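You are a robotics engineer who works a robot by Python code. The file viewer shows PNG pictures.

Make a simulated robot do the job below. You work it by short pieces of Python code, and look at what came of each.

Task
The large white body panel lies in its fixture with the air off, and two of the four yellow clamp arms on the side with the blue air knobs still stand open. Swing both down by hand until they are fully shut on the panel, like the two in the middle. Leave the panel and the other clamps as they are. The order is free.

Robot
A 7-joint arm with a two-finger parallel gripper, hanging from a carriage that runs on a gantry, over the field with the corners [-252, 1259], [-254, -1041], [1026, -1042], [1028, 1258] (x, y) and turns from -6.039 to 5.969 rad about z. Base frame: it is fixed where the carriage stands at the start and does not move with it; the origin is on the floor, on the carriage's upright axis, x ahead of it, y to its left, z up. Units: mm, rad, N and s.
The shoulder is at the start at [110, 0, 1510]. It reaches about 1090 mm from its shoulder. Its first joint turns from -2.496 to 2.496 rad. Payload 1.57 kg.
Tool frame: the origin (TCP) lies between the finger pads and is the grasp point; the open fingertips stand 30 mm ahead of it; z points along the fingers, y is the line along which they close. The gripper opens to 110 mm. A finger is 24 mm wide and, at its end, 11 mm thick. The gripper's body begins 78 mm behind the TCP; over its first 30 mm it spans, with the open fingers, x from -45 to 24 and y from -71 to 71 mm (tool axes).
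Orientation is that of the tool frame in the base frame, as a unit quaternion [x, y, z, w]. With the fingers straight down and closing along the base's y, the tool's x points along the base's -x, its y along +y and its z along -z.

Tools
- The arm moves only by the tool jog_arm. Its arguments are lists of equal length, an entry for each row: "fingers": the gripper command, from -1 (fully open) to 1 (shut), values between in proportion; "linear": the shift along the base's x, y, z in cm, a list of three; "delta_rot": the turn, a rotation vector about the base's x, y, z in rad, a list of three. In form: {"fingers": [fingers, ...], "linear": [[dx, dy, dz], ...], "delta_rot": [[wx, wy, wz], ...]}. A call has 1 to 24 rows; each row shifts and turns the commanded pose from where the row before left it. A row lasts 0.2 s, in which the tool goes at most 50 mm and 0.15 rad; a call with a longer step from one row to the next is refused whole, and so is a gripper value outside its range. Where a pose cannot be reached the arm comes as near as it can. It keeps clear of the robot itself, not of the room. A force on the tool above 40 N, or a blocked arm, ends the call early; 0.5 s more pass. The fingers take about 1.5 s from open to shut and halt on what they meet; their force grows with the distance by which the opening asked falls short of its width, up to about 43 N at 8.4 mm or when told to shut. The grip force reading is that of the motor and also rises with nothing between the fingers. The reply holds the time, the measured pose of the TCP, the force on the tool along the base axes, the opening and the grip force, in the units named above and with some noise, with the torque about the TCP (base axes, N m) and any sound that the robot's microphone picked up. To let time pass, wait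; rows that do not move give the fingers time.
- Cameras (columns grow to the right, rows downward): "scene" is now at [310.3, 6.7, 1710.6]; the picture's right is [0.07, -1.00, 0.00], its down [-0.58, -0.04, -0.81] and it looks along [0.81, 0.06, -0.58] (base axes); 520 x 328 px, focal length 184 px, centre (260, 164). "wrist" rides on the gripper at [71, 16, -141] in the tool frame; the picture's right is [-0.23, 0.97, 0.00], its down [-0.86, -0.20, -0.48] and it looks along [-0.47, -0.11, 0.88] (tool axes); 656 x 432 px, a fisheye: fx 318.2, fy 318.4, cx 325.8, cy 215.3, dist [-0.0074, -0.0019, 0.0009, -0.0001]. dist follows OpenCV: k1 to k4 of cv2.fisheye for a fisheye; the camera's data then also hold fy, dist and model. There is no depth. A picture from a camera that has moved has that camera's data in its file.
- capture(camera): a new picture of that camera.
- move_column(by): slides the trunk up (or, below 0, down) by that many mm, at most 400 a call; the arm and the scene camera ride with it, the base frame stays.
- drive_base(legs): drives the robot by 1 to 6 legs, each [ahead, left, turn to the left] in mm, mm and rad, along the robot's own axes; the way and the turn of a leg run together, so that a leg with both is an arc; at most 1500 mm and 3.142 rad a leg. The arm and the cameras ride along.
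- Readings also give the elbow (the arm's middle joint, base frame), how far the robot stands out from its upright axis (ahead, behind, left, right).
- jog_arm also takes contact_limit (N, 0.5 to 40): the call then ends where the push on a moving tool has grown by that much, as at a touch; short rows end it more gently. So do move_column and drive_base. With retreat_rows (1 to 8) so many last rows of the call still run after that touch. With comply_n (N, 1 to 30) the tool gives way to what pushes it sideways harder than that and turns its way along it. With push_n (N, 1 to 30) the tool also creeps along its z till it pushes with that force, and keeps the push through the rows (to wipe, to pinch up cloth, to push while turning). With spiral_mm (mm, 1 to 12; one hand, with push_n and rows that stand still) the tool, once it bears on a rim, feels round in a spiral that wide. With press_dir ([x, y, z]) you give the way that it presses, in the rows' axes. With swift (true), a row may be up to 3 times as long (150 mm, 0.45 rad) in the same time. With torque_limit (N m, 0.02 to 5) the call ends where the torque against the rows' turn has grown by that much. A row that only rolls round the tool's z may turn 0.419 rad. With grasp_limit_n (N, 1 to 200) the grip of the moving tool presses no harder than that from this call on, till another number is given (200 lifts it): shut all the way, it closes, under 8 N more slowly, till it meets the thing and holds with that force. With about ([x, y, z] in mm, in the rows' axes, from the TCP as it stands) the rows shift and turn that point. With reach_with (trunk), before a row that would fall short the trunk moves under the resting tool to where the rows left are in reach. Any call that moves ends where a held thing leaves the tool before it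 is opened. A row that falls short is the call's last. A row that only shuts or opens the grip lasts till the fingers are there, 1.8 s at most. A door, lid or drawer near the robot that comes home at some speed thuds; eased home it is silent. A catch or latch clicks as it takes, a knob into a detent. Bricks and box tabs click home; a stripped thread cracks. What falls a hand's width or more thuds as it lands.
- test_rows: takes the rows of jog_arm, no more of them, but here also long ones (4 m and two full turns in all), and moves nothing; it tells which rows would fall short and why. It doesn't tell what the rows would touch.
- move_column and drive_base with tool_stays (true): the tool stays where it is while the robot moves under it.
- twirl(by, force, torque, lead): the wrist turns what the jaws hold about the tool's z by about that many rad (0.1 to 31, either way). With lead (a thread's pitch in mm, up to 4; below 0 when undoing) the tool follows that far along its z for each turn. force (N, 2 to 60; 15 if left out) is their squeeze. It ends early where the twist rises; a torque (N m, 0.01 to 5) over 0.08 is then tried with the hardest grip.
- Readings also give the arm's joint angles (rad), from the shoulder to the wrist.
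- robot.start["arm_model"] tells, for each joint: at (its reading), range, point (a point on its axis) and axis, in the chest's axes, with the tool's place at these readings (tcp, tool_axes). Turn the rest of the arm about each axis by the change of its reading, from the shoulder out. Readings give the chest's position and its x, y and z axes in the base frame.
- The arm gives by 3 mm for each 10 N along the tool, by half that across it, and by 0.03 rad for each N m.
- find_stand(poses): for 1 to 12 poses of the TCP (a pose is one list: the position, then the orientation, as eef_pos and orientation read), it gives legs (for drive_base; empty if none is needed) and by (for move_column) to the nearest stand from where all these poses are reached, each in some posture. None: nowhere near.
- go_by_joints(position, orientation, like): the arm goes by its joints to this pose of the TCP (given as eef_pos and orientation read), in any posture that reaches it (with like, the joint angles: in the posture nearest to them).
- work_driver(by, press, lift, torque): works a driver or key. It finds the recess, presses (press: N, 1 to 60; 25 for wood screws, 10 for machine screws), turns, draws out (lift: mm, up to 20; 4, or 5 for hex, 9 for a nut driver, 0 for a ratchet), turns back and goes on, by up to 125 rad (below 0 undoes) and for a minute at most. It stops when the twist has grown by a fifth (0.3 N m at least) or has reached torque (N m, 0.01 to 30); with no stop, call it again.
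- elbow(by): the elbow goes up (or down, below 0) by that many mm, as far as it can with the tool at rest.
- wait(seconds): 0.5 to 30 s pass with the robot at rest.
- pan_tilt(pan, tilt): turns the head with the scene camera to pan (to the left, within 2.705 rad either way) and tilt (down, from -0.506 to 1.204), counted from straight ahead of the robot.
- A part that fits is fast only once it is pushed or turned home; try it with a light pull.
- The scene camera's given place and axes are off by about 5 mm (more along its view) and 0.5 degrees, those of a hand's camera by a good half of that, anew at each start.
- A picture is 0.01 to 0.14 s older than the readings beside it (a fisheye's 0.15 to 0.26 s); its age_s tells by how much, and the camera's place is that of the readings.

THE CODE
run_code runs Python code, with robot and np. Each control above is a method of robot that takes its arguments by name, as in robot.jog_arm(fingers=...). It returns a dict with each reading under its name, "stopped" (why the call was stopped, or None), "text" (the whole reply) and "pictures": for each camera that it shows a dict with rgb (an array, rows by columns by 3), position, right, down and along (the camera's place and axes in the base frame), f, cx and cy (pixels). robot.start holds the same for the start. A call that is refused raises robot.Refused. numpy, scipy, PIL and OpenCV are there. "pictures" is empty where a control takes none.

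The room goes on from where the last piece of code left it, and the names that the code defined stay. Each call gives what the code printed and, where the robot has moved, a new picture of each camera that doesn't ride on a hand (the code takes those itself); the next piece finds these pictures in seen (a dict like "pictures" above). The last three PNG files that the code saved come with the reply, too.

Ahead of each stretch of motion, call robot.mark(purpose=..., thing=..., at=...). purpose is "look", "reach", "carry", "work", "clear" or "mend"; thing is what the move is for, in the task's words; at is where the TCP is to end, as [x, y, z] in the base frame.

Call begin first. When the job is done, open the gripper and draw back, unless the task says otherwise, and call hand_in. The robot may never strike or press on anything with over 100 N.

Request:
begin()

```text
The code runs in /workdir/runs/start0.
time: 0.0
eef_pos: [501.5, 423.9, 1000.5]
orientation: [0.001, 1.0, 0.0, 0.0]
wrist_force: [0.4, -0.3, 0.1]
torque: [0.03, -0.01, -0.02]
width: 110.0
grip_force: 0.2
joint angles: [-0.075, 0.272, -0.623, 0.241, -0.827, -0.686, 0.738]
elbow: [346.5, 278.8, 1235.0]
trunk travel left (down, up): [-363.0, 232.0]
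robot x, y, heading: [-0.3, -1.3, -0.002]
stands out: [569.0, 140.0, 494.0, 100.0]
chest position: [0.5, 0.8, 1426.1]
chest axes: [[1.0, 0.0, 0.0], [0.0, 1.0, 0.0], [0.0, 0.0, 1.0]]
head pan, tilt: [0.073, 0.623]
at 0 s; pictures: scene
```

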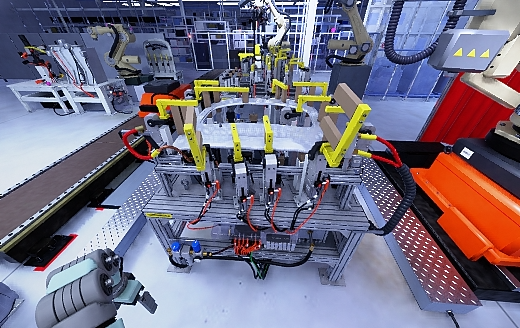

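```python
from PIL import Image
import cv2
print({k:v for k,v in robot.start.items() if k not in('pictures','text')})
p=robot.start['pictures']['scene']
print({k:v for k,v in p.items() if k!='rgb'})
im=Image.fromarray(p['rgb'])
im.crop((130,60,410,290)).resize((1400,1150),Image.LANCZOS).save('s0.png')
w=robot.capture(camera='wrist')
print(w.keys())
pw=w['pictures']['wrist']
print({k:v for k,v in pw.items() if k!='rgb'})
Image.fromarray(pw['rgb']).save('w0.png')
```

```text
{'stopped': None, 'time': 0.0, 'eef_pos': [501.5, 423.9, 1000.5], 'orientation': [0.001, 1.0, 0.0, 0.0], 'wrist_force': [0.4, -0.3, 0.1], 'torque': [0.03, -0.01, -0.02], 'width': 110.0, 'grip_force': 0.2, 'joint angles': [-0.075, 0.272, -0.623, 0.241, -0.827, -0.686, 0.738], 'elbow': [346.5, 278.8, 1235.0], 'trunk travel left (down, up)': [-363.0, 232.0], 'robot x, y, heading': [-0.3, -1.3, -0.002], 'stands out': [569.0, 140.0, 494.0, 100.0], 'chest position': [0.5, 0.8, 1426.1], 'chest axes': [[1.0, 0.0, 0.0], [0.0, 1.0, 0.0], [0.0, 0.0, 1.0]], 'head pan, tilt': [0.073, 0.623], 'arm_model': {'at': [-0.0747, 0.27157, -0.62238, 0.24016, -0.82746, -0.68661, 0.73827], 'range': [[-2.46091, 2.46091], [-0.41888, 0.64577], [-0.62832, 0.62832], [-0.29671, 0.64577], [-2.86234, 2.86234], [-0.68068, 0.68068], [-3.00197, 3.00197]], 'point': [[110.0, 0.0, 85.0], [161.0, 3.8, -118.5], [243.8, 48.1, -199.6], [342.5, 278.9, -186.8], [385.0, 317.5, -156.2], [501.5, 423.3, -191.6], [501.5, 423.4, -251.6]], 'axis': [[0.0, 0.0, -1.0], [0.2239, -2.9916, 0.0], [-1.3686, -0.1024, -1.4548], [2.8441, -1.0724, -2.6002], [0.6535, 0.5932, 0.4701], [2.0169, -2.2208, -0.0012], [-0.0001, 0.0005, -1.0]], 'slides': [False, False, False, False, False, False, False], 'tcp': [501.5, 423.4, -424.6], 'tool_axes': [[-1.0, 0.001, 0.0001], [0.001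, 1.0, 0.0005], [-0.0001, 0.0005, -1.0]]}}
{'position': array([ 310.3,    6.7, 1710.6]), 'right': array([ 0.0739, -0.9973,  0.    ]), 'down': array([-0.5816, -0.0431, -0.8124]), 'along': array([ 0.8101,  0.06  , -0.5832]), 'f': 183.9, 'cx': 260.0, 'cy': 164.0, 'age_s': 0.034}
dict_keys(['stopped', 'text', 'taken', 'pictures'])
{'position': array([ 431.9,  439.4, 1141.1]), 'right': array([0.2272, 0.9738, 0.0016]), 'down': array([ 0.8549, -0.2003,  0.4787]), 'along': array([ 0.4665, -0.1074, -0.878 ]), 'f': 318.2, 'cx': 325.8, 'cy': 215.3, 'fy': 318.4, 'dist': array([-0.0074, -0.0019,  0.0009, -0.0001]), 'model': 'fisheye', 'age_s': 0.212}
at 0 s; pictures: s0.png, w0.png
```

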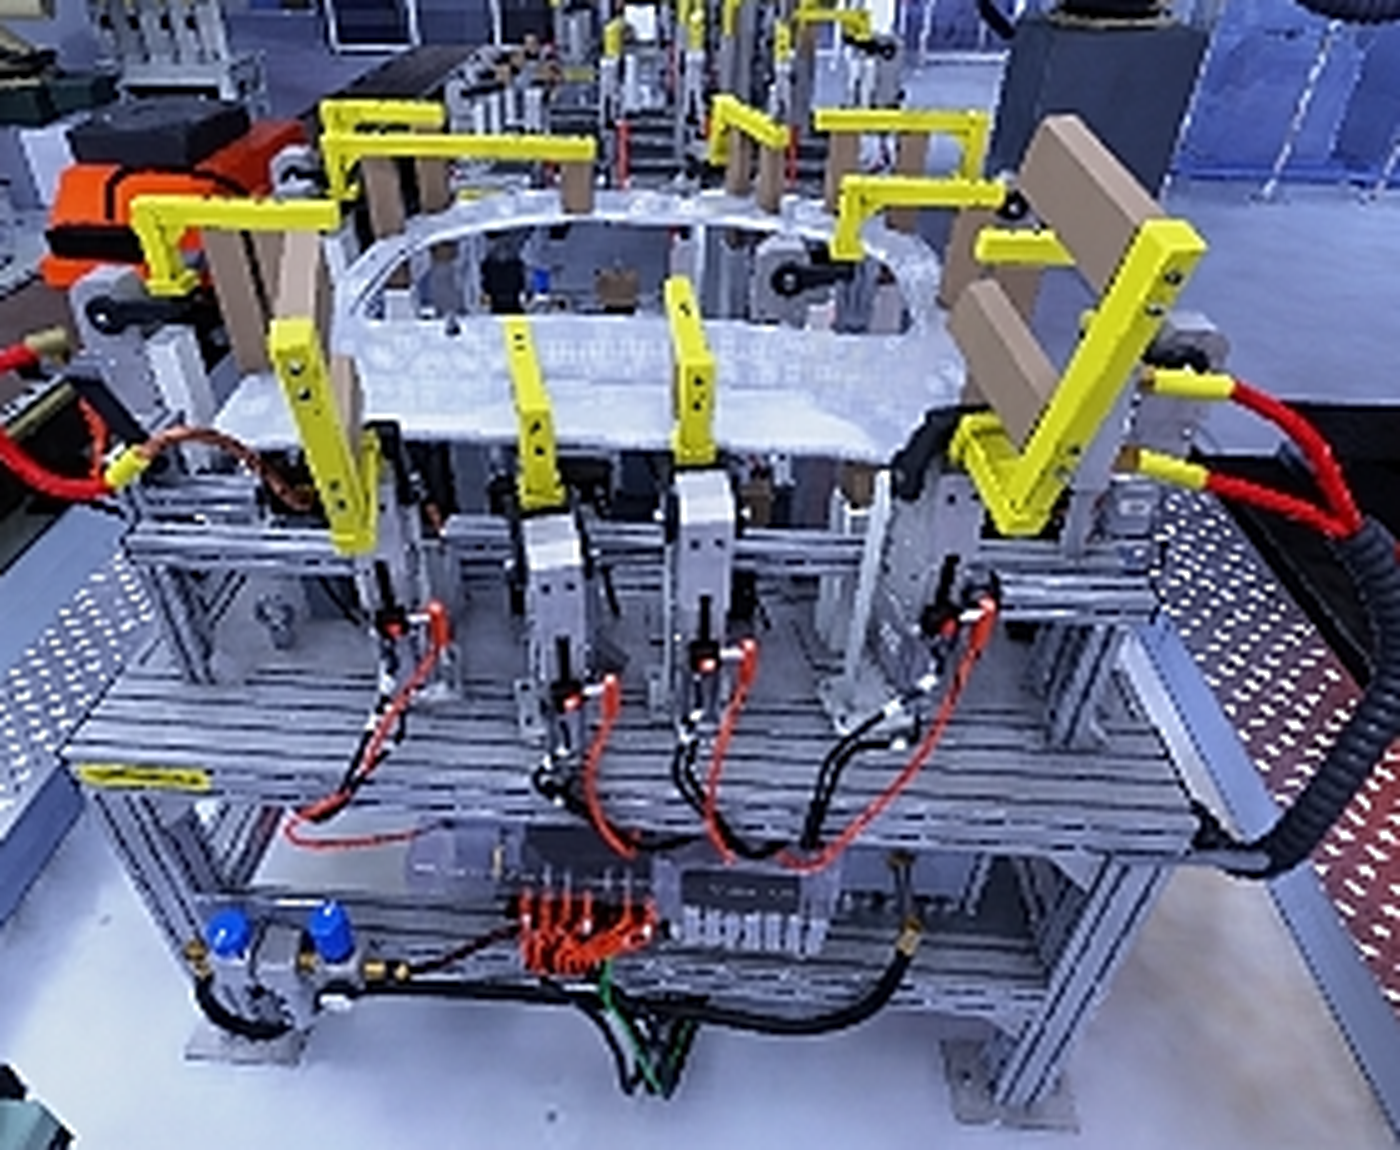

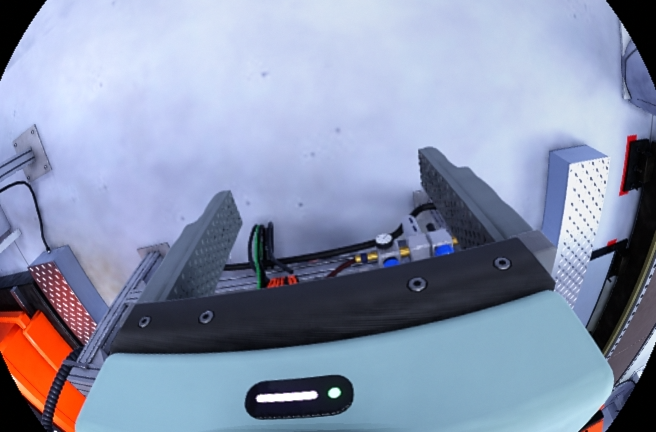

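```python
def avg(cam,n=6):
    ps=[robot.capture(camera=cam)['pictures'][cam] for _ in range(n)]
    p=dict(ps[-1]); p['rgb']=np.mean([q['rgb'].astype(float) for q in ps],0).round().astype(np.uint8); return p
def crop(p,box,s,name,grid=10):
    from PIL import ImageDraw
    im=Image.fromarray(p['rgb']).crop(box).resize(((box[2]-box[0])*s,(box[3]-box[1])*s),Image.BICUBIC)
    d=ImageDraw.Draw(im)
    if grid:
        for u in range((box[0]//grid+1)*grid,box[2],grid):
            x=(u-box[0]+0.5)*s; d.line([(x,0),(x,10)],fill=(255,0,0)); d.text((x+2,10),str(u),fill=(255,0,0))
        for v in range((box[1]//grid+1)*grid,box[3],grid):
            y=(v-box[1]+0.5)*s; d.line([(0,y),(10,y)],fill=(255,0,0)); d.text((12,y-5),str(v),fill=(255,0,0))
    im.save(name); return im
S0=avg('scene')
crop(S0,(135,85,255,215),9,'a.png');crop(S0,(280,70,400,215),9,'b.png')
def ray(p,u,v):
    if p.get('model')=='fisheye':
        K=np.array([[p['f'],0,p['cx']],[0,p['fy'],p['cy']],[0,0,1.]])
        a=(u-p['cx'])/p['f'];b=(v-p['cy'])/p['fy'];td=np.hypot(a,b);th=td
        k=p['dist']
        for _ in range(20): th=td/(1+k[0]*th**2+k[1]*th**4+k[2]*th**6+k[3]*th**8)
        d=np.cos(th)*p['along']+np.sin(th)*(a*p['right']+b*p['down'])/max(td,1e-9)
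    else:
        d=p['along']+(u-p['cx'])/p['f']*p['right']+(v-p['cy'])/p['f']*p['down']
    return np.array(p['position'],float),d/np.linalg.norm(d)
def proj(p,X):
    d=np.array(X,float)-p['position'];x,y,z=d@p['right'],d@p['down'],d@p['along']
    if p.get('model')=='fisheye':
        r=np.hypot(x,y);th=np.arctan2(r,z);k=p['dist'];td=th*(1+k[0]*th**2+k[1]*th**4+k[2]*th**6+k[3]*th**8)
        return np.array([p['cx']+p['f']*td*x/r,p['cy']+p['fy']*td*y/r])
    return np.array([p['cx']+p['f']*x/z,p['cy']+p['f']*y/z])
def onplane(p,u,v,ax,val):
    o,d=ray(p,u,v);return o+d*(val-o[ax])/d[ax]
def tri(obs):
    A=np.zeros((3,3));b=np.zeros(3)
    for p,u,v in obs:
        o,d=ray(p,u,v);M=np.eye(3)-np.outer(d,d);A+=M;b+=M@o
    X=np.linalg.solve(A,b)
    return X,[np.round(proj(p,X)-[u,v],1) for p,u,v in obs]
for uv in [(167,271),(189,272),(324,284),(345,285)]: print(onplane(S0,*uv,2,0))
for z in (500,600,700,800):
    print(z,onplane(S0,142,211,2,z),onplane(S0,369,229,2,z))
```

```text
[ 1.01394356e+03  8.80346261e+02 -2.27373675e-13]
[1020.17244306  683.84833677    0.        ]
[ 1.01141384e+03 -4.77602077e+02  2.27373675e-13]
[1016.71768634 -650.33735717    0.        ]
500 [1250.27303158 1061.276716    500.        ] [1212.0942291  -753.23709171  500.        ]
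600 [1172.62781172  974.16481149  600.        ] [1137.60271835 -690.46350078  600.        ]
700 [1094.98259187  887.05290698  700.        ] [1063.11120761 -627.68990986  700.        ]
800 [1017.33737201  799.94100247  800.        ] [ 988.61969686 -564.91631894  800.        ]
at 0 s; pictures: a.png, b.png
```

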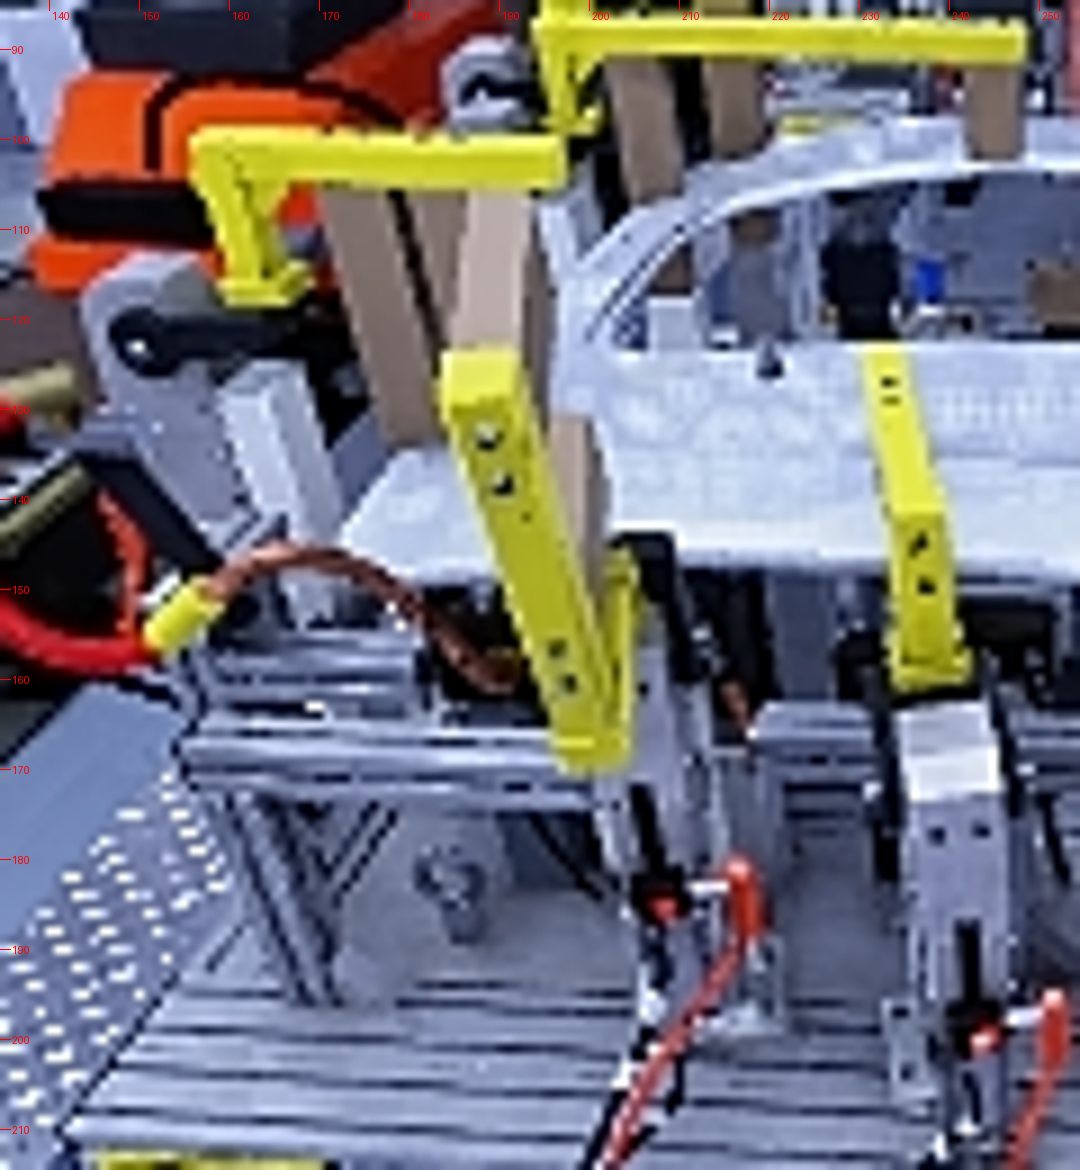

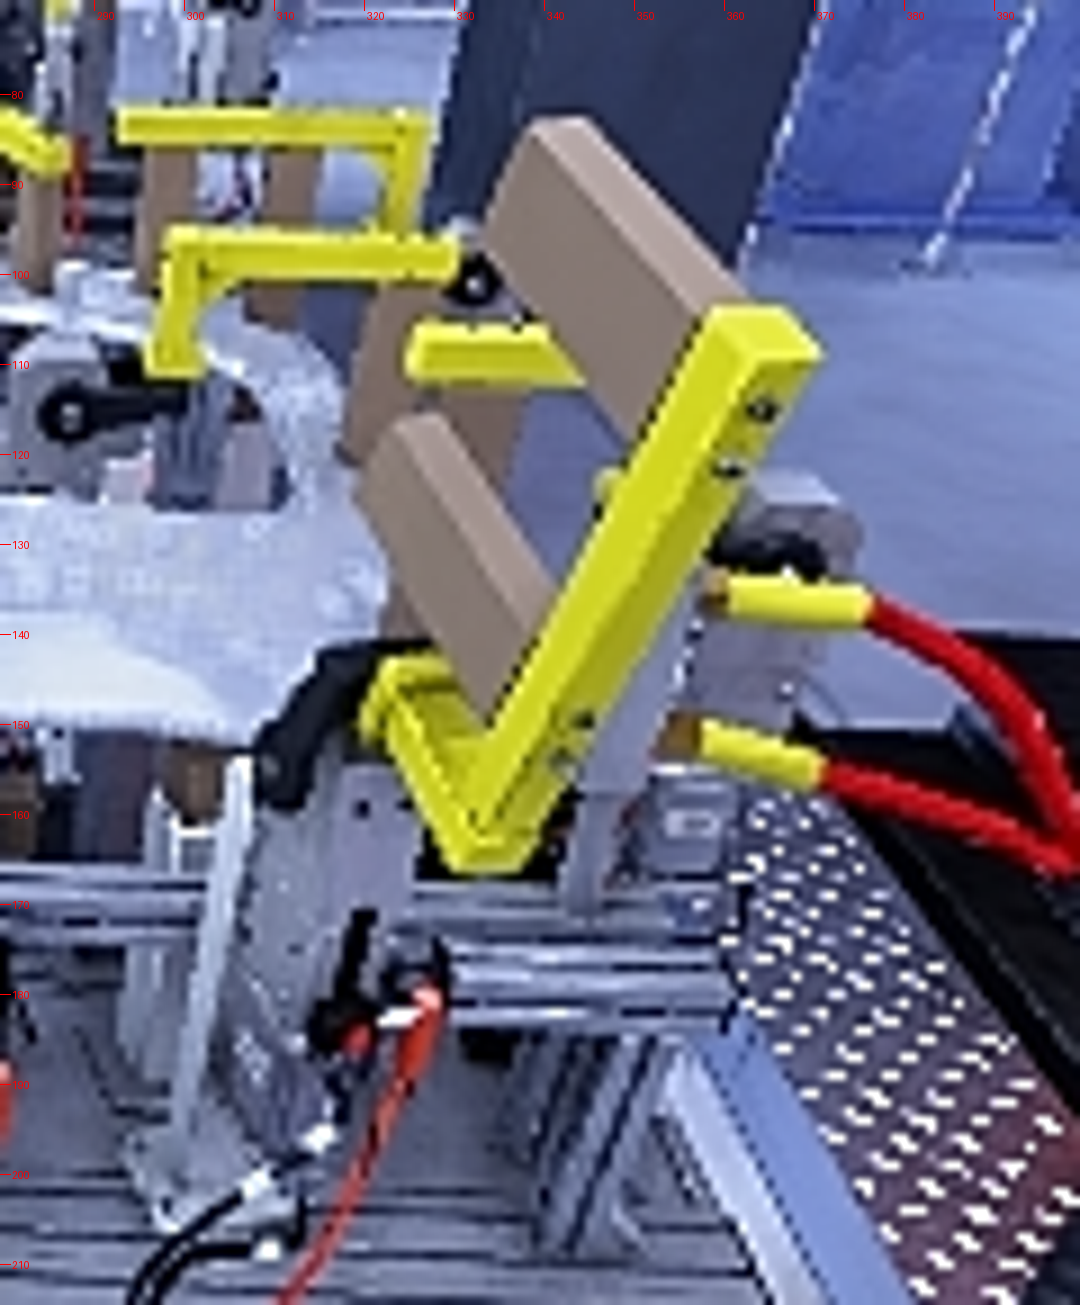

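```python
robot.mark(purpose="reach",thing="left open yellow clamp arm",at=[501,424,1220])
r=robot.move_column(by=220)
print(r['text'])
S1=avg('scene')
print({k:v for k,v in S1.items() if k!='rgb'})
crop(S1,(145,125,265,255),9,'a.png');crop(S1,(270,110,390,255),9,'b.png')
```

```text
time: 3.3
eef_pos: [501.7, 423.7, 1219.7]
orientation: [0.001, 1.0, 0.0, 0.0]
wrist_force: [0.1, 0.0, 0.2]
torque: [-0.01, 0.0, -0.02]
width: 110.0
grip_force: 0.2
joint angles: [-0.079, 0.272, -0.62, 0.241, -0.824, -0.688, 0.738]
elbow: [341.8, 277.7, 1459.5]
trunk travel left (down, up): [-583.0, 12.0]
robot x, y, heading: [-0.3, -1.3, -0.002]
stands out: [569.0, 140.0, 495.0, 100.0]
chest position: [0.6, -0.9, 1645.1]
chest axes: [[1.0, 0.0, 0.0], [0.0, 1.0, 0.0], [0.0, 0.0, 1.0]]
head pan, tilt: [0.073, 0.623]
{'position': array([ 310.3,    6.7, 1930.4]), 'right': array([ 0.0739, -0.9973,  0.    ]), 'down': array([-0.5816, -0.0431, -0.8123]), 'along': array([ 0.8101,  0.06  , -0.5832]), 'f': 183.9, 'cx': 260.0, 'cy': 164.0, 'age_s': 0.032}
at 3 s; pictures: scene, a.png, b.png
```

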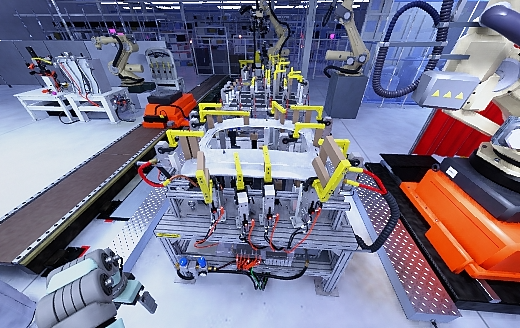

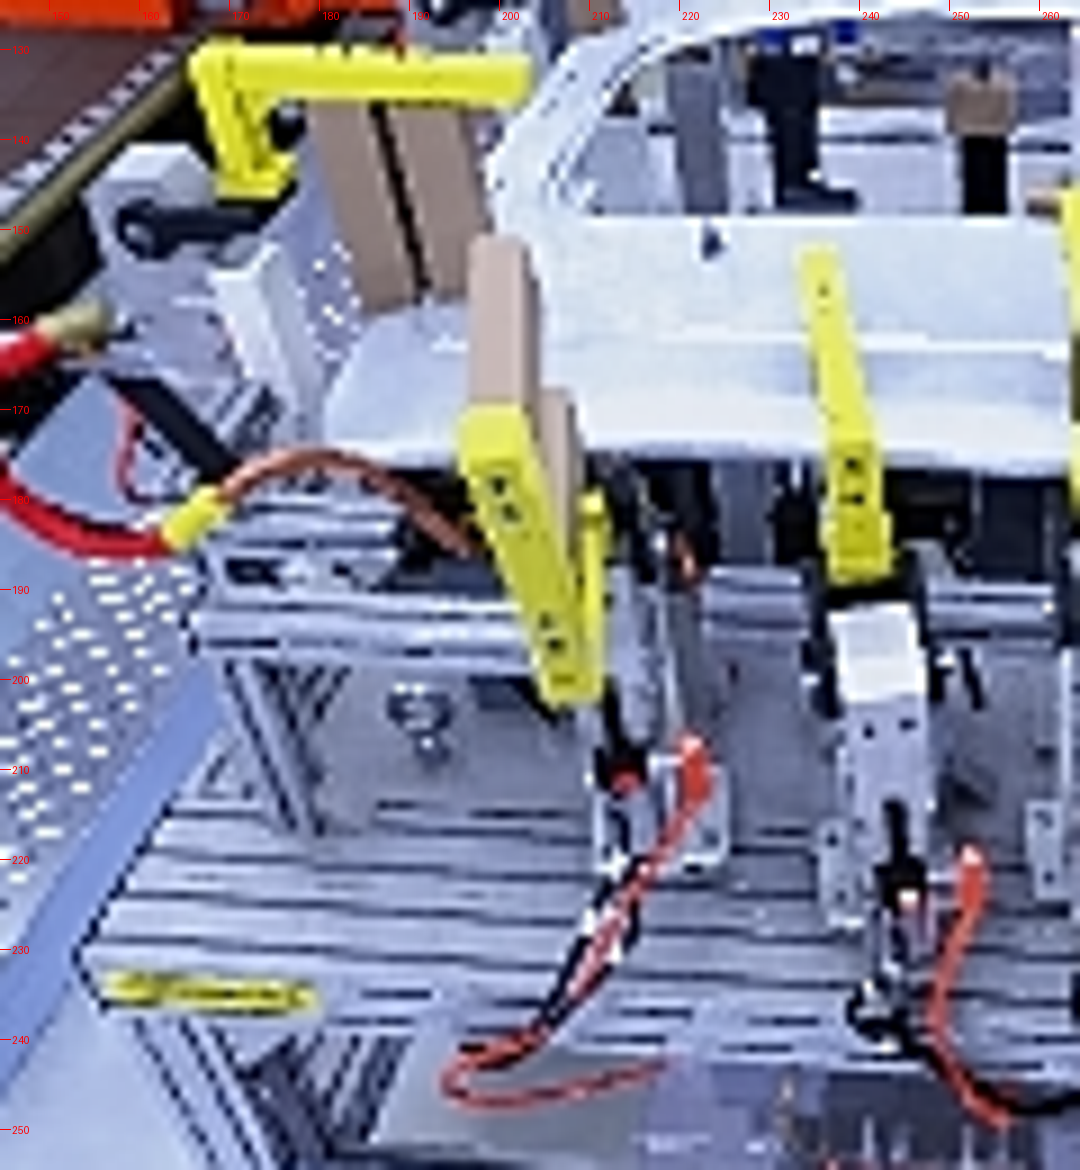

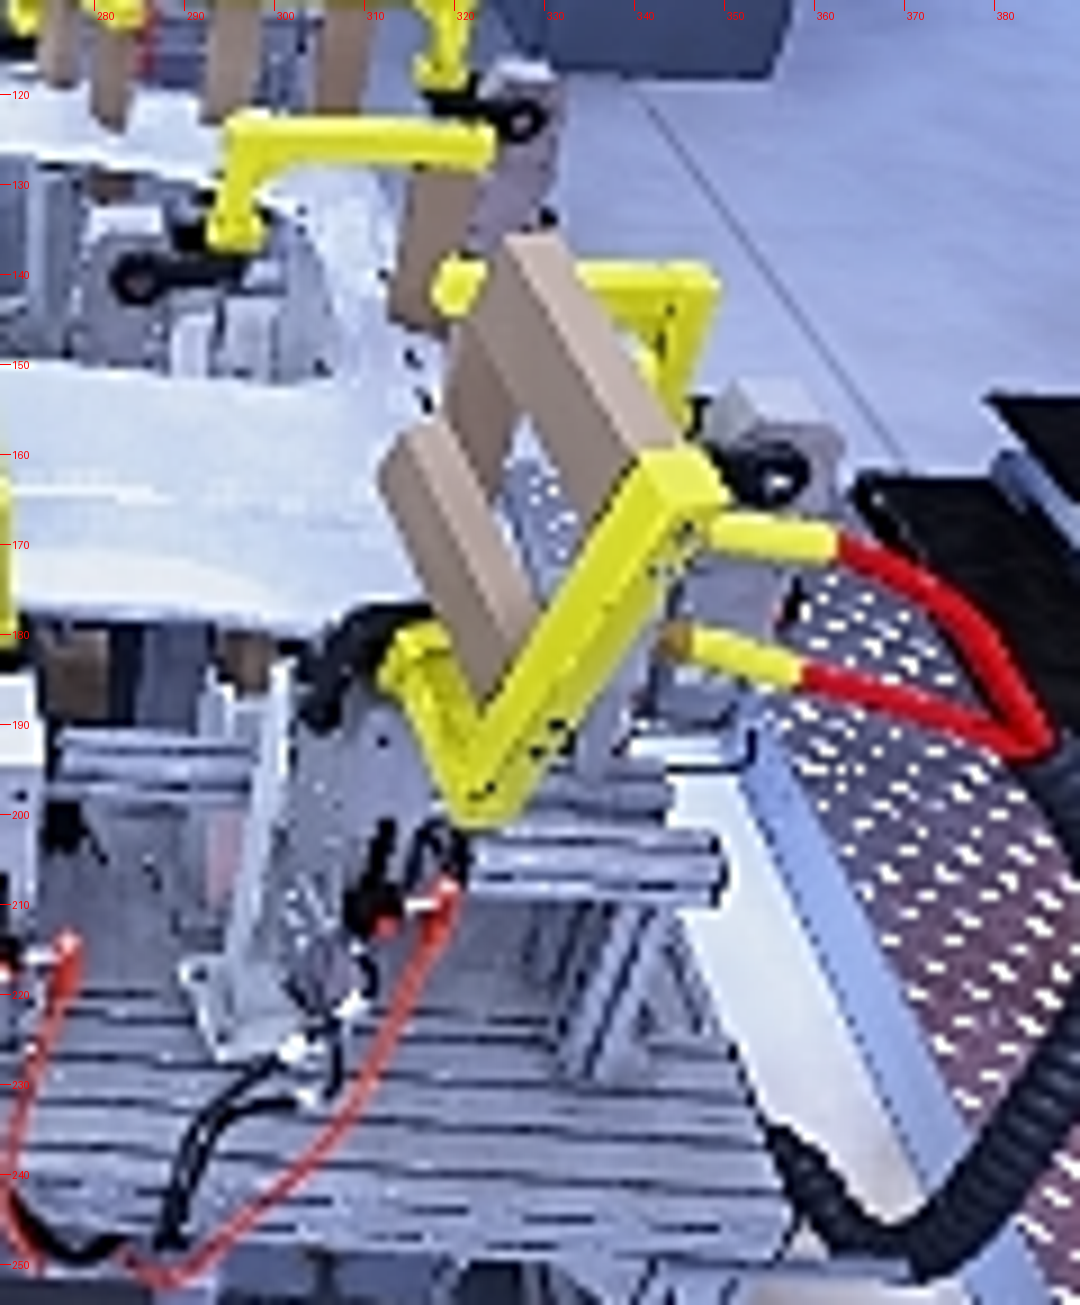

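```python
np.set_printoptions(precision=1,suppress=True,linewidth=160)
def px(box,s,x,y): return (box[0]+x/s-0.5, box[1]+y/s-0.5)
L={'b1':((487,437),(498,486)),'b2':((502,484),(509,513)),'b3':((557,650),(548,622)),'b4':((569,683),(556,650)),
'tipFL':((441,352),(458,407)),'tipFR':((518,350),(522,405)),'botL':((560,770),(547,704)),'botR':((630,768),(603,702)),
'brown2':((585,417),(572,390)),'red':((665,907),(625,780)),'mid tip':((882,345),(818,248)),'mid bolt':((890,390),(824,289)),'mid knee':((918,512),(850,441)),'midbodyTL':((900,707),(830,608)),'pin':((768,362),(710,243)),
'sidepivot':((140,347),(143,232)),'side tip':((565,140),(531,60)),'side knee':((192,130),(192,45)),'table':((58,1133),(76,958)),'panelcorner':((340,540),(323,425))}
for k,(a,b) in L.items():
    print('L',k,*tri([(S0,*px((135,85),9,*a)),(S1,*px((145,125),9,*b))]))
R={'b1':((762,408),(685,537)),'b2':((730,468),(662,570)),'b3':((583,720),(560,727)),'b4':((560,762),(540,752)),
'tipFL':((706,310),(640,450)),'tipFR':((785,308),(700,447)),'tipNR':((823,352),(728,497)),'brL':((530,120),(505,237)),'brR':((585,118),(555,235)),'br2R':((437,414),(440,420)),
'pivot':((275,770),(318,700)),'botL':((455,872),(460,828)),'botR':((515,870),(510,826)),'red':((357,1040),(385,925)),'plateTL':((388,660),(398,630)),'hole':((362,807),(383,741)),
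'innerpivot':((70,412),(140,283)),'innerknee':((168,230),(228,116)),'sidetip':((412,328),(440,262))}
for k,(a,b) in R.items():
    print('R',k,*tri([(S0,*px((280,70),9,*a)),(S1,*px((270,110),9,*b))]))
crop(S0,(215,105,315,215),10,'a.png');crop(S1,(215,135,315,245),10,'b.png')
```

```text
L b1 [ 909.8  316.7 1406.1] [array([-0.,  0.]), array([ 0., -0.])]
L b2 [ 921.1  320.7 1378.4] [array([ 0., -0.]), array([-0.,  0.])]
L b3 [ 945.6  326.4 1277.1] [array([ 0.1, -0. ]), array([-0.,  0.])]
L b4 [ 938.8  321.6 1262.9] [array([-0.1,  0. ]), array([ 0.1, -0. ])]
L tipFL [ 941.8  343.9 1428.8] [array([-0.,  0.]), array([ 0., -0.])]
L tipFR [ 945.5  312.3 1429.1] [array([-0.1,  0. ]), array([ 0.1, -0. ])]
L botL [ 961.9  347.9 1191.7] [array([ 0.2, -0. ]), array([-0.1,  0. ])]
L botR [ 968.5  315.  1189.4] [array([-0.1,  0. ]), array([ 0.1, -0. ])]
L brown2 [1085.6  349.  1331. ] [array([ 0.5, -0.1]), array([-0.4,  0.1])]
L red [1058.5  354.1 1008.8] [array([-0.1,  0. ]), array([ 0.1, -0. ])]
L mid tip [1402.5  263.2 1239. ] [array([ 0.1, -0. ]), array([-0.1,  0. ])]
L mid bolt [1382.8  256.3 1213.7] [array([0., 0.]), array([-0.,  0.])]
L mid knee [1169.5  197.4 1234.4] [array([-0.1,  0. ]), array([ 0.1, -0. ])]
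L midbodyTL [1121.3  209.3 1125.4] [array([-0.4,  0. ]), array([ 0.3, -0. ])]
L pin [1491.4  376.2 1183.6] [array([-0.,  0.]), array([ 0., -0.])]
L sidepivot [1445.7  849.9 1200.7] [array([ 0.1, -0. ]), array([-0.1,  0. ])]
L side tip [1484.9  500.2 1352.8] [array([ 0.1, -0. ]), array([-0.1,  0. ])]
L side knee [1497.2  786.4 1350.2] [array([ 0., -0.]), array([-0.,  0.])]
L table [1031.6  819.5  787.9] [array([ 0.1, -0.1]), array([-0.1,  0.1])]
L panelcorner [1293.3  643.7 1126. ] [array([-0.3,  0.1]), array([ 0.3, -0.1])]
R b1 [ 906.8 -285.4 1493.9] [array([0., 0.]), array([0., 0.])]
R b2 [ 917.7 -286.1 1466.8] [array([-0.1, -0. ]), array([0.1, 0. ])]
R b3 [ 954.  -278.4 1335. ] [array([0.1, 0. ]), array([-0.1, -0. ])]
R b4 [ 963.2 -277.2 1307.5] [array([-0.1, -0. ]), array([0.1, 0. ])]
R tipFL [ 935.1 -267.8 1519.5] [array([-0.1, -0. ]), array([0.1, 0. ])]
R tipFR [ 937.9 -295.4 1520.2] [array([-0.4, -0.1]), array([0.4, 0.1])]
R tipNR [ 909.7 -299.9 1513.7] [array([-0.3, -0.1]), array([0.3, 0.1])]
R brL [1064.5 -230.  1556.4] [array([-0.3, -0. ]), array([0.2, 0. ])]
R brR [1068.1 -254.  1556.7] [array([-0., -0.]), array([0., 0.])]
R br2R [1132.5 -238.9 1404.6] [array([-0.3, -0. ]), array([0.3, 0.1])]
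R pivot [1109.4 -190.6 1204.2] [array([0.5, 0.1]), array([-0.4, -0.1])]
R botL [ 974.8 -250.3 1235.5] [array([0.1, 0. ]), array([-0.1, -0. ])]
R botR [ 977.1 -278.5 1236.7] [array([0., 0.]), array([-0., -0.])]
R red [1061.1 -253.3 1048.9] [array([-0.,  0.]), array([0., 0.])]
R plateTL [1066.4 -221.9 1300.5] [array([-0.3, -0.1]), array([0.3, 0.1])]
R hole [1070.2 -227.9 1208. ] [array([-0.1, -0. ]), array([0.1, 0. ])]
R innerpivot [1670.2 -100.3 1197.5] [array([0., 0.]), array([-0., -0.])]
R innerknee [1766.6 -175.4 1321.8] [array([-0.1, -0. ]), array([0.1, 0. ])]
R sidetip [1436.5 -302.6 1349.9] [array([-0., -0.]), array([0.1, 0. ])]
at 3 s; pictures: a.png, b.png
```

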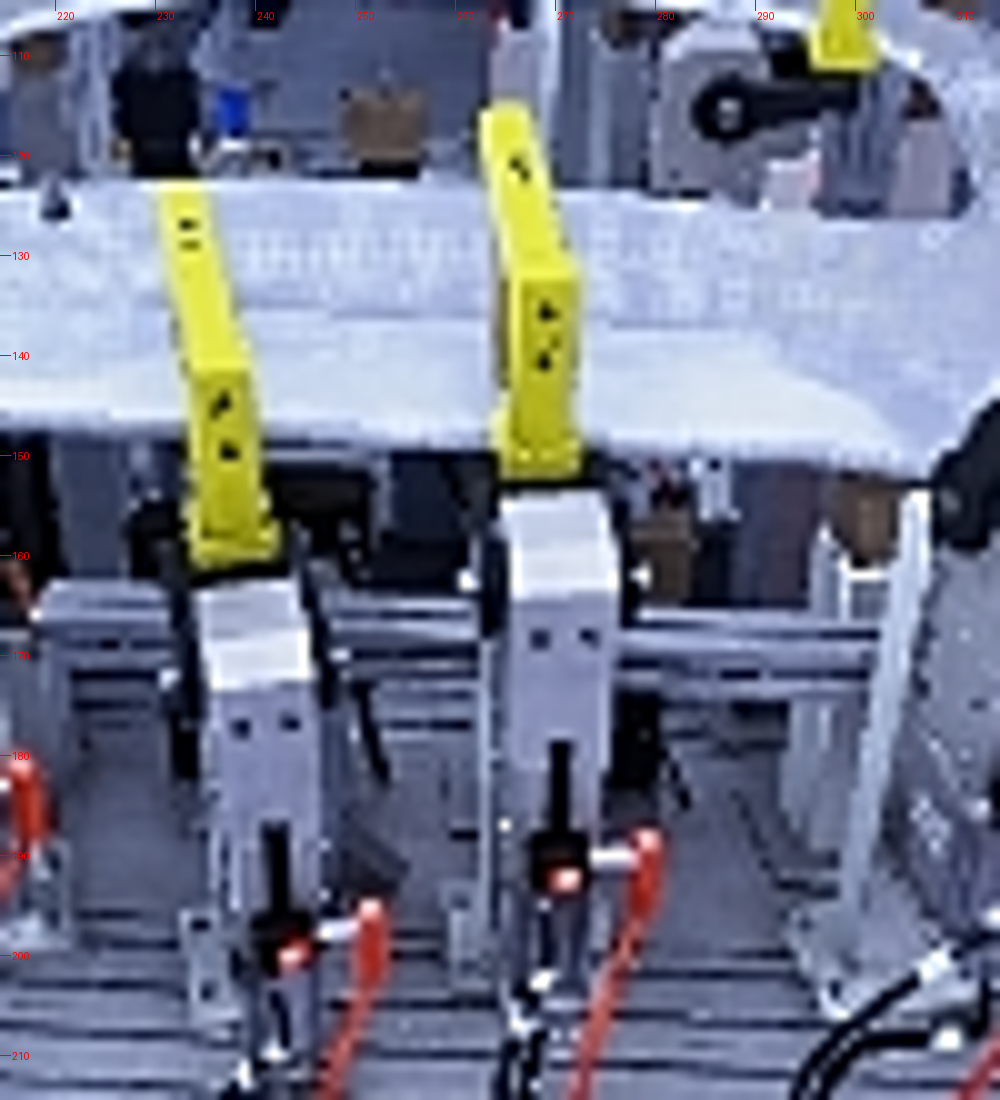

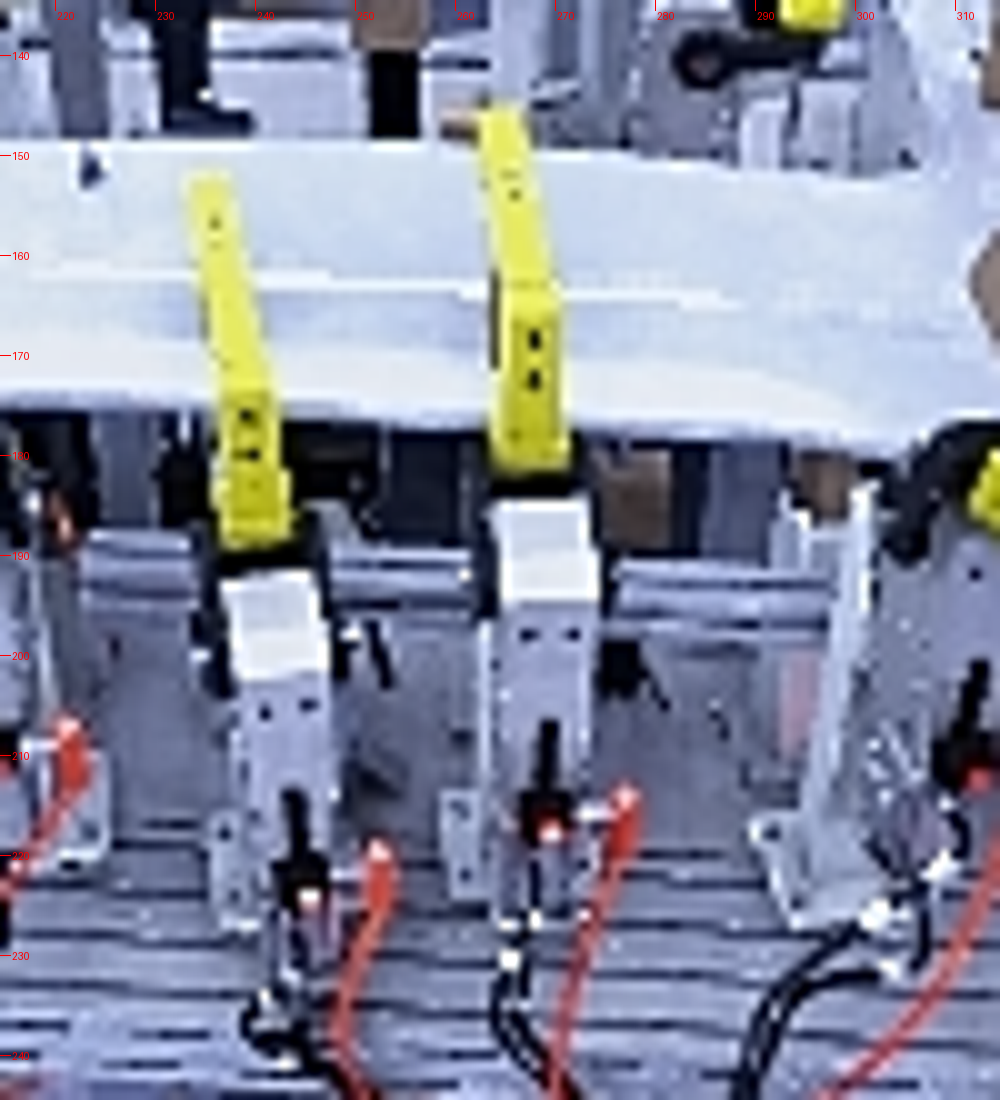

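```python
from scipy.spatial.transform import Rotation as Ro
from scipy.optimize import least_squares
AM=robot.start['arm_model']
q0=np.array(AM['at']);PT=np.array(AM['point']);AX=np.array(AM['axis']);RG=np.array(AM['range'])
T0=np.array(AM['tcp']);R0=np.array(AM['tool_axes']).T
SC=np.linalg.norm(AX,axis=1);AU=AX/SC[:,None]
def rod(a,t):
    K=np.array([[0,-a[2],a[1]],[a[2],0,-a[0]],[-a[1],a[0],0]]);return np.eye(3)+np.sin(t)*K+(1-np.cos(t))*K@K
def fk(q):
    R=np.eye(3);t=np.zeros(3);P=[];A=[]
    for i in range(7):
        P.append(R@PT[i]+t);A.append(R@AU[i])
        Ri=rod(AU[i],(q[i]-q0[i])*SC[i]);ti=PT[i]-Ri@PT[i]
        t=R@ti+t;R=R@Ri
    return R@T0+t,R@R0,np.array(P),np.array(A)
print(np.round(fk(np.zeros(7))[2]),np.round(fk(np.zeros(7))[3],2),fk(np.zeros(7))[:2])
print(np.degrees(RG*SC[:,None]), np.degrees(q0*SC))
print(fk(np.array(r['joint angles']))[0]+r['chest position'])
def Rz(a): return rod(np.array([0,0,1.]),a)
def swing(piv,yaw,al,pe,ang,tilt):
    # ang: opening angle (0 = shut); returns TCP, tool R
    s=np.array([np.cos(yaw),np.sin(yaw),0]);n=np.array([-np.sin(yaw),np.cos(yaw),0]);z=np.array([0,0,1.])
    Rm=rod(n,-ang)
    P=piv+Rm@(al*s+pe*z)
    Rt=rod(n,-ang-tilt)@np.column_stack([-s,n,-z])
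    return P,Rt
CL=dict(piv=np.array([1105,365,1164.]),yaw=np.radians(13),al=245,pe=139,op=np.radians(100))
CR=dict(piv=np.array([1115,-228,1204.]),yaw=np.radians(17),al=300,pe=134,op=np.radians(101))
def pose7(P,R): return [float(v) for v in np.r_[P,Ro.from_matrix(R).as_quat()]]
for C in (CL,CR):
  for tilt in (0,0.3,0.5):
    ps=[pose7(*swing(C['piv'],C['yaw'],C['al'],C['pe'],a,tilt)) for a in np.linspace(C['op'],0,8)]
    print(tilt,robot.find_stand(poses=ps)['text'])
```

```text
[[ 110.    0.   85.]
 [ 161.   -0. -118.]
 [ 161.   38. -237.]
 [ 250.   38. -472.]
 [ 250.   38. -537.]
 [ 144.   38. -659.]
 [ 144.   38. -719.]] [[ 0.  0. -1.]
 [ 0. -1.  0.]
 [-1.  0.  0.]
 [-0. -1.  0.]
 [-0. -0. -1.]
 [-0. -1.  0.]
 [-0. -0. -1.]] (array([ 144.4,   37.9, -892.1]), array([[-1.,  0., -0.],
       [ 0.,  1., -0.],
       [ 0., -0., -1.]]))
[[-141.  141.]
 [ -72.  111.]
 [ -72.   72.]
 [ -68.  148.]
 [-164.  164.]
 [-117.  117.]
 [-172.  172.]] [  -4.3   46.7  -71.3   55.   -47.4 -118.    42.3]
[ 501.1  423.  1220.3]
0 legs: [[750.0, -75.0, 0.0]]
by: 0.0
0.3 legs: [[600.0, 0.0, 0.0]]
by: 0.0
0.5 legs: [[525.0, 75.0, 0.0]]
by: 0.0
0 legs: [[750.0, 300.0, 0.0], [0.0, 0.0, -0.524]]
by: -100.0
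0.3 legs: [[600.0, 0.0, 0.0]]
by: 0.0
0.5 legs: [[525.0, -75.0, 0.0]]
by: 0.0
at 3 s; pictures: scene
```

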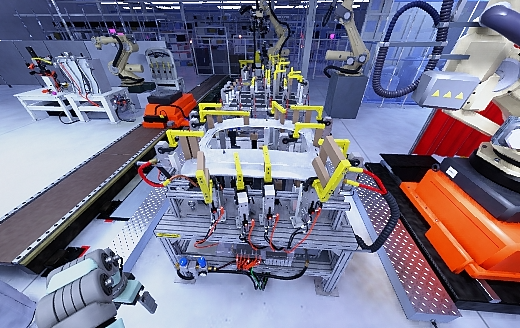

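```python
MID=RG.mean(1);HALF=(RG[:,1]-RG[:,0])/2
def ik(P,R,base,q,wpost=0.02,iters=40,qref=None):
    # base=(x,y,heading,chest z)
    Rb=Rz(base[2]);Pc=Rb.T@(P-np.array([base[0],base[1],base[3]]));Rc=Rb.T@R
    q=q.copy()
    for it in range(iters):
        p,Rq,PP,AA=fk(q)
        e=np.r_[(Pc-p)/300,Ro.from_matrix(Rc@Rq.T).as_rotvec()]
        J=np.vstack([(np.cross(AA,p-PP)/300).T,AA.T])
        u=(q-MID)/HALF
        g=-wpost*(u**5)*3/(HALF*SC)
        Jp=J.T@np.linalg.inv(J@J.T+2e-3*np.eye(6))
        d=Jp@e+(np.eye(7)-np.linalg.pinv(J)@J)@g*(it<iters-8)
        m=np.abs(d).max()
        if m>0.3:d*=0.3/m
        q=np.clip(q+d/SC,RG[:,0],RG[:,1])
    p,Rq,PP,AA=fk(q)
    err=np.linalg.norm(Pc-p)+200*np.linalg.norm(Ro.from_matrix(Rc@Rq.T).as_rotvec())
    return q,err,(Rb@PP.T).T+np.array([base[0],base[1],base[3]])
rng=np.random.default_rng(0)
def pathcheck(C,base,tilt,seeds=6,n=9):
    out=[]
    for s in range(seeds):
        q=MID+HALF*rng.uniform(-.7,.7,7);Q=[];E=[];W=[]
        for i,a in enumerate(np.linspace(C['op'],0,n)):
            P,R=swing(C['piv'],C['yaw'],C['al'],C['pe'],a,tilt)
            q,e,PP=ik(P,R,base,q,iters=50 if i==0 else 20)
            if e>4:break
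            Q.append(q);E.append(e);W.append(PP)
        else:
            Q=np.array(Q);out.append((np.abs((Q-MID)/HALF).max(),np.abs(np.diff(Q*SC,axis=0)).max(),Q,np.array(W)))
    return sorted(out,key=lambda t:t[0])
import time;t0=time.time()
for nm,C in (('L',CL),('R',CR)):
  for tilt in (0.15,0.45):
    for bx in (550,650,750):
      row=[]
      for by in (-150,0,150,):
        o=pathcheck(C,(bx,by,0,1645),tilt,seeds=4)
        row.append('%.2f/%.2f(%d)'%(o[0][0],o[0][1],len(o)) if o else '   --   ')
      print(nm,tilt,bx,row)
print(time.time()-t0)
```

```text
L 0.15 550 ['   --   ', '   --   ', '   --   ']
L 0.15 650 ['   --   ', '   --   ', '   --   ']
L 0.15 750 ['   --   ', '   --   ', '   --   ']
L 0.45 550 ['   --   ', '   --   ', '   --   ']
L 0.45 650 ['   --   ', '   --   ', '   --   ']
L 0.45 750 ['   --   ', '   --   ', '   --   ']
R 0.15 550 ['   --   ', '   --   ', '   --   ']
R 0.15 650 ['   --   ', '   --   ', '   --   ']
R 0.15 750 ['   --   ', '   --   ', '1.00/0.47(1)']
R 0.45 550 ['   --   ', '   --   ', '   --   ']
R 0.45 650 ['   --   ', '1.00/0.46(1)', '0.97/0.57(1)']
R 0.45 750 ['   --   ', '   --   ', '0.93/0.40(1)']
10.017085790634155
at 3 s; pictures: none, as the robot has not moved
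```

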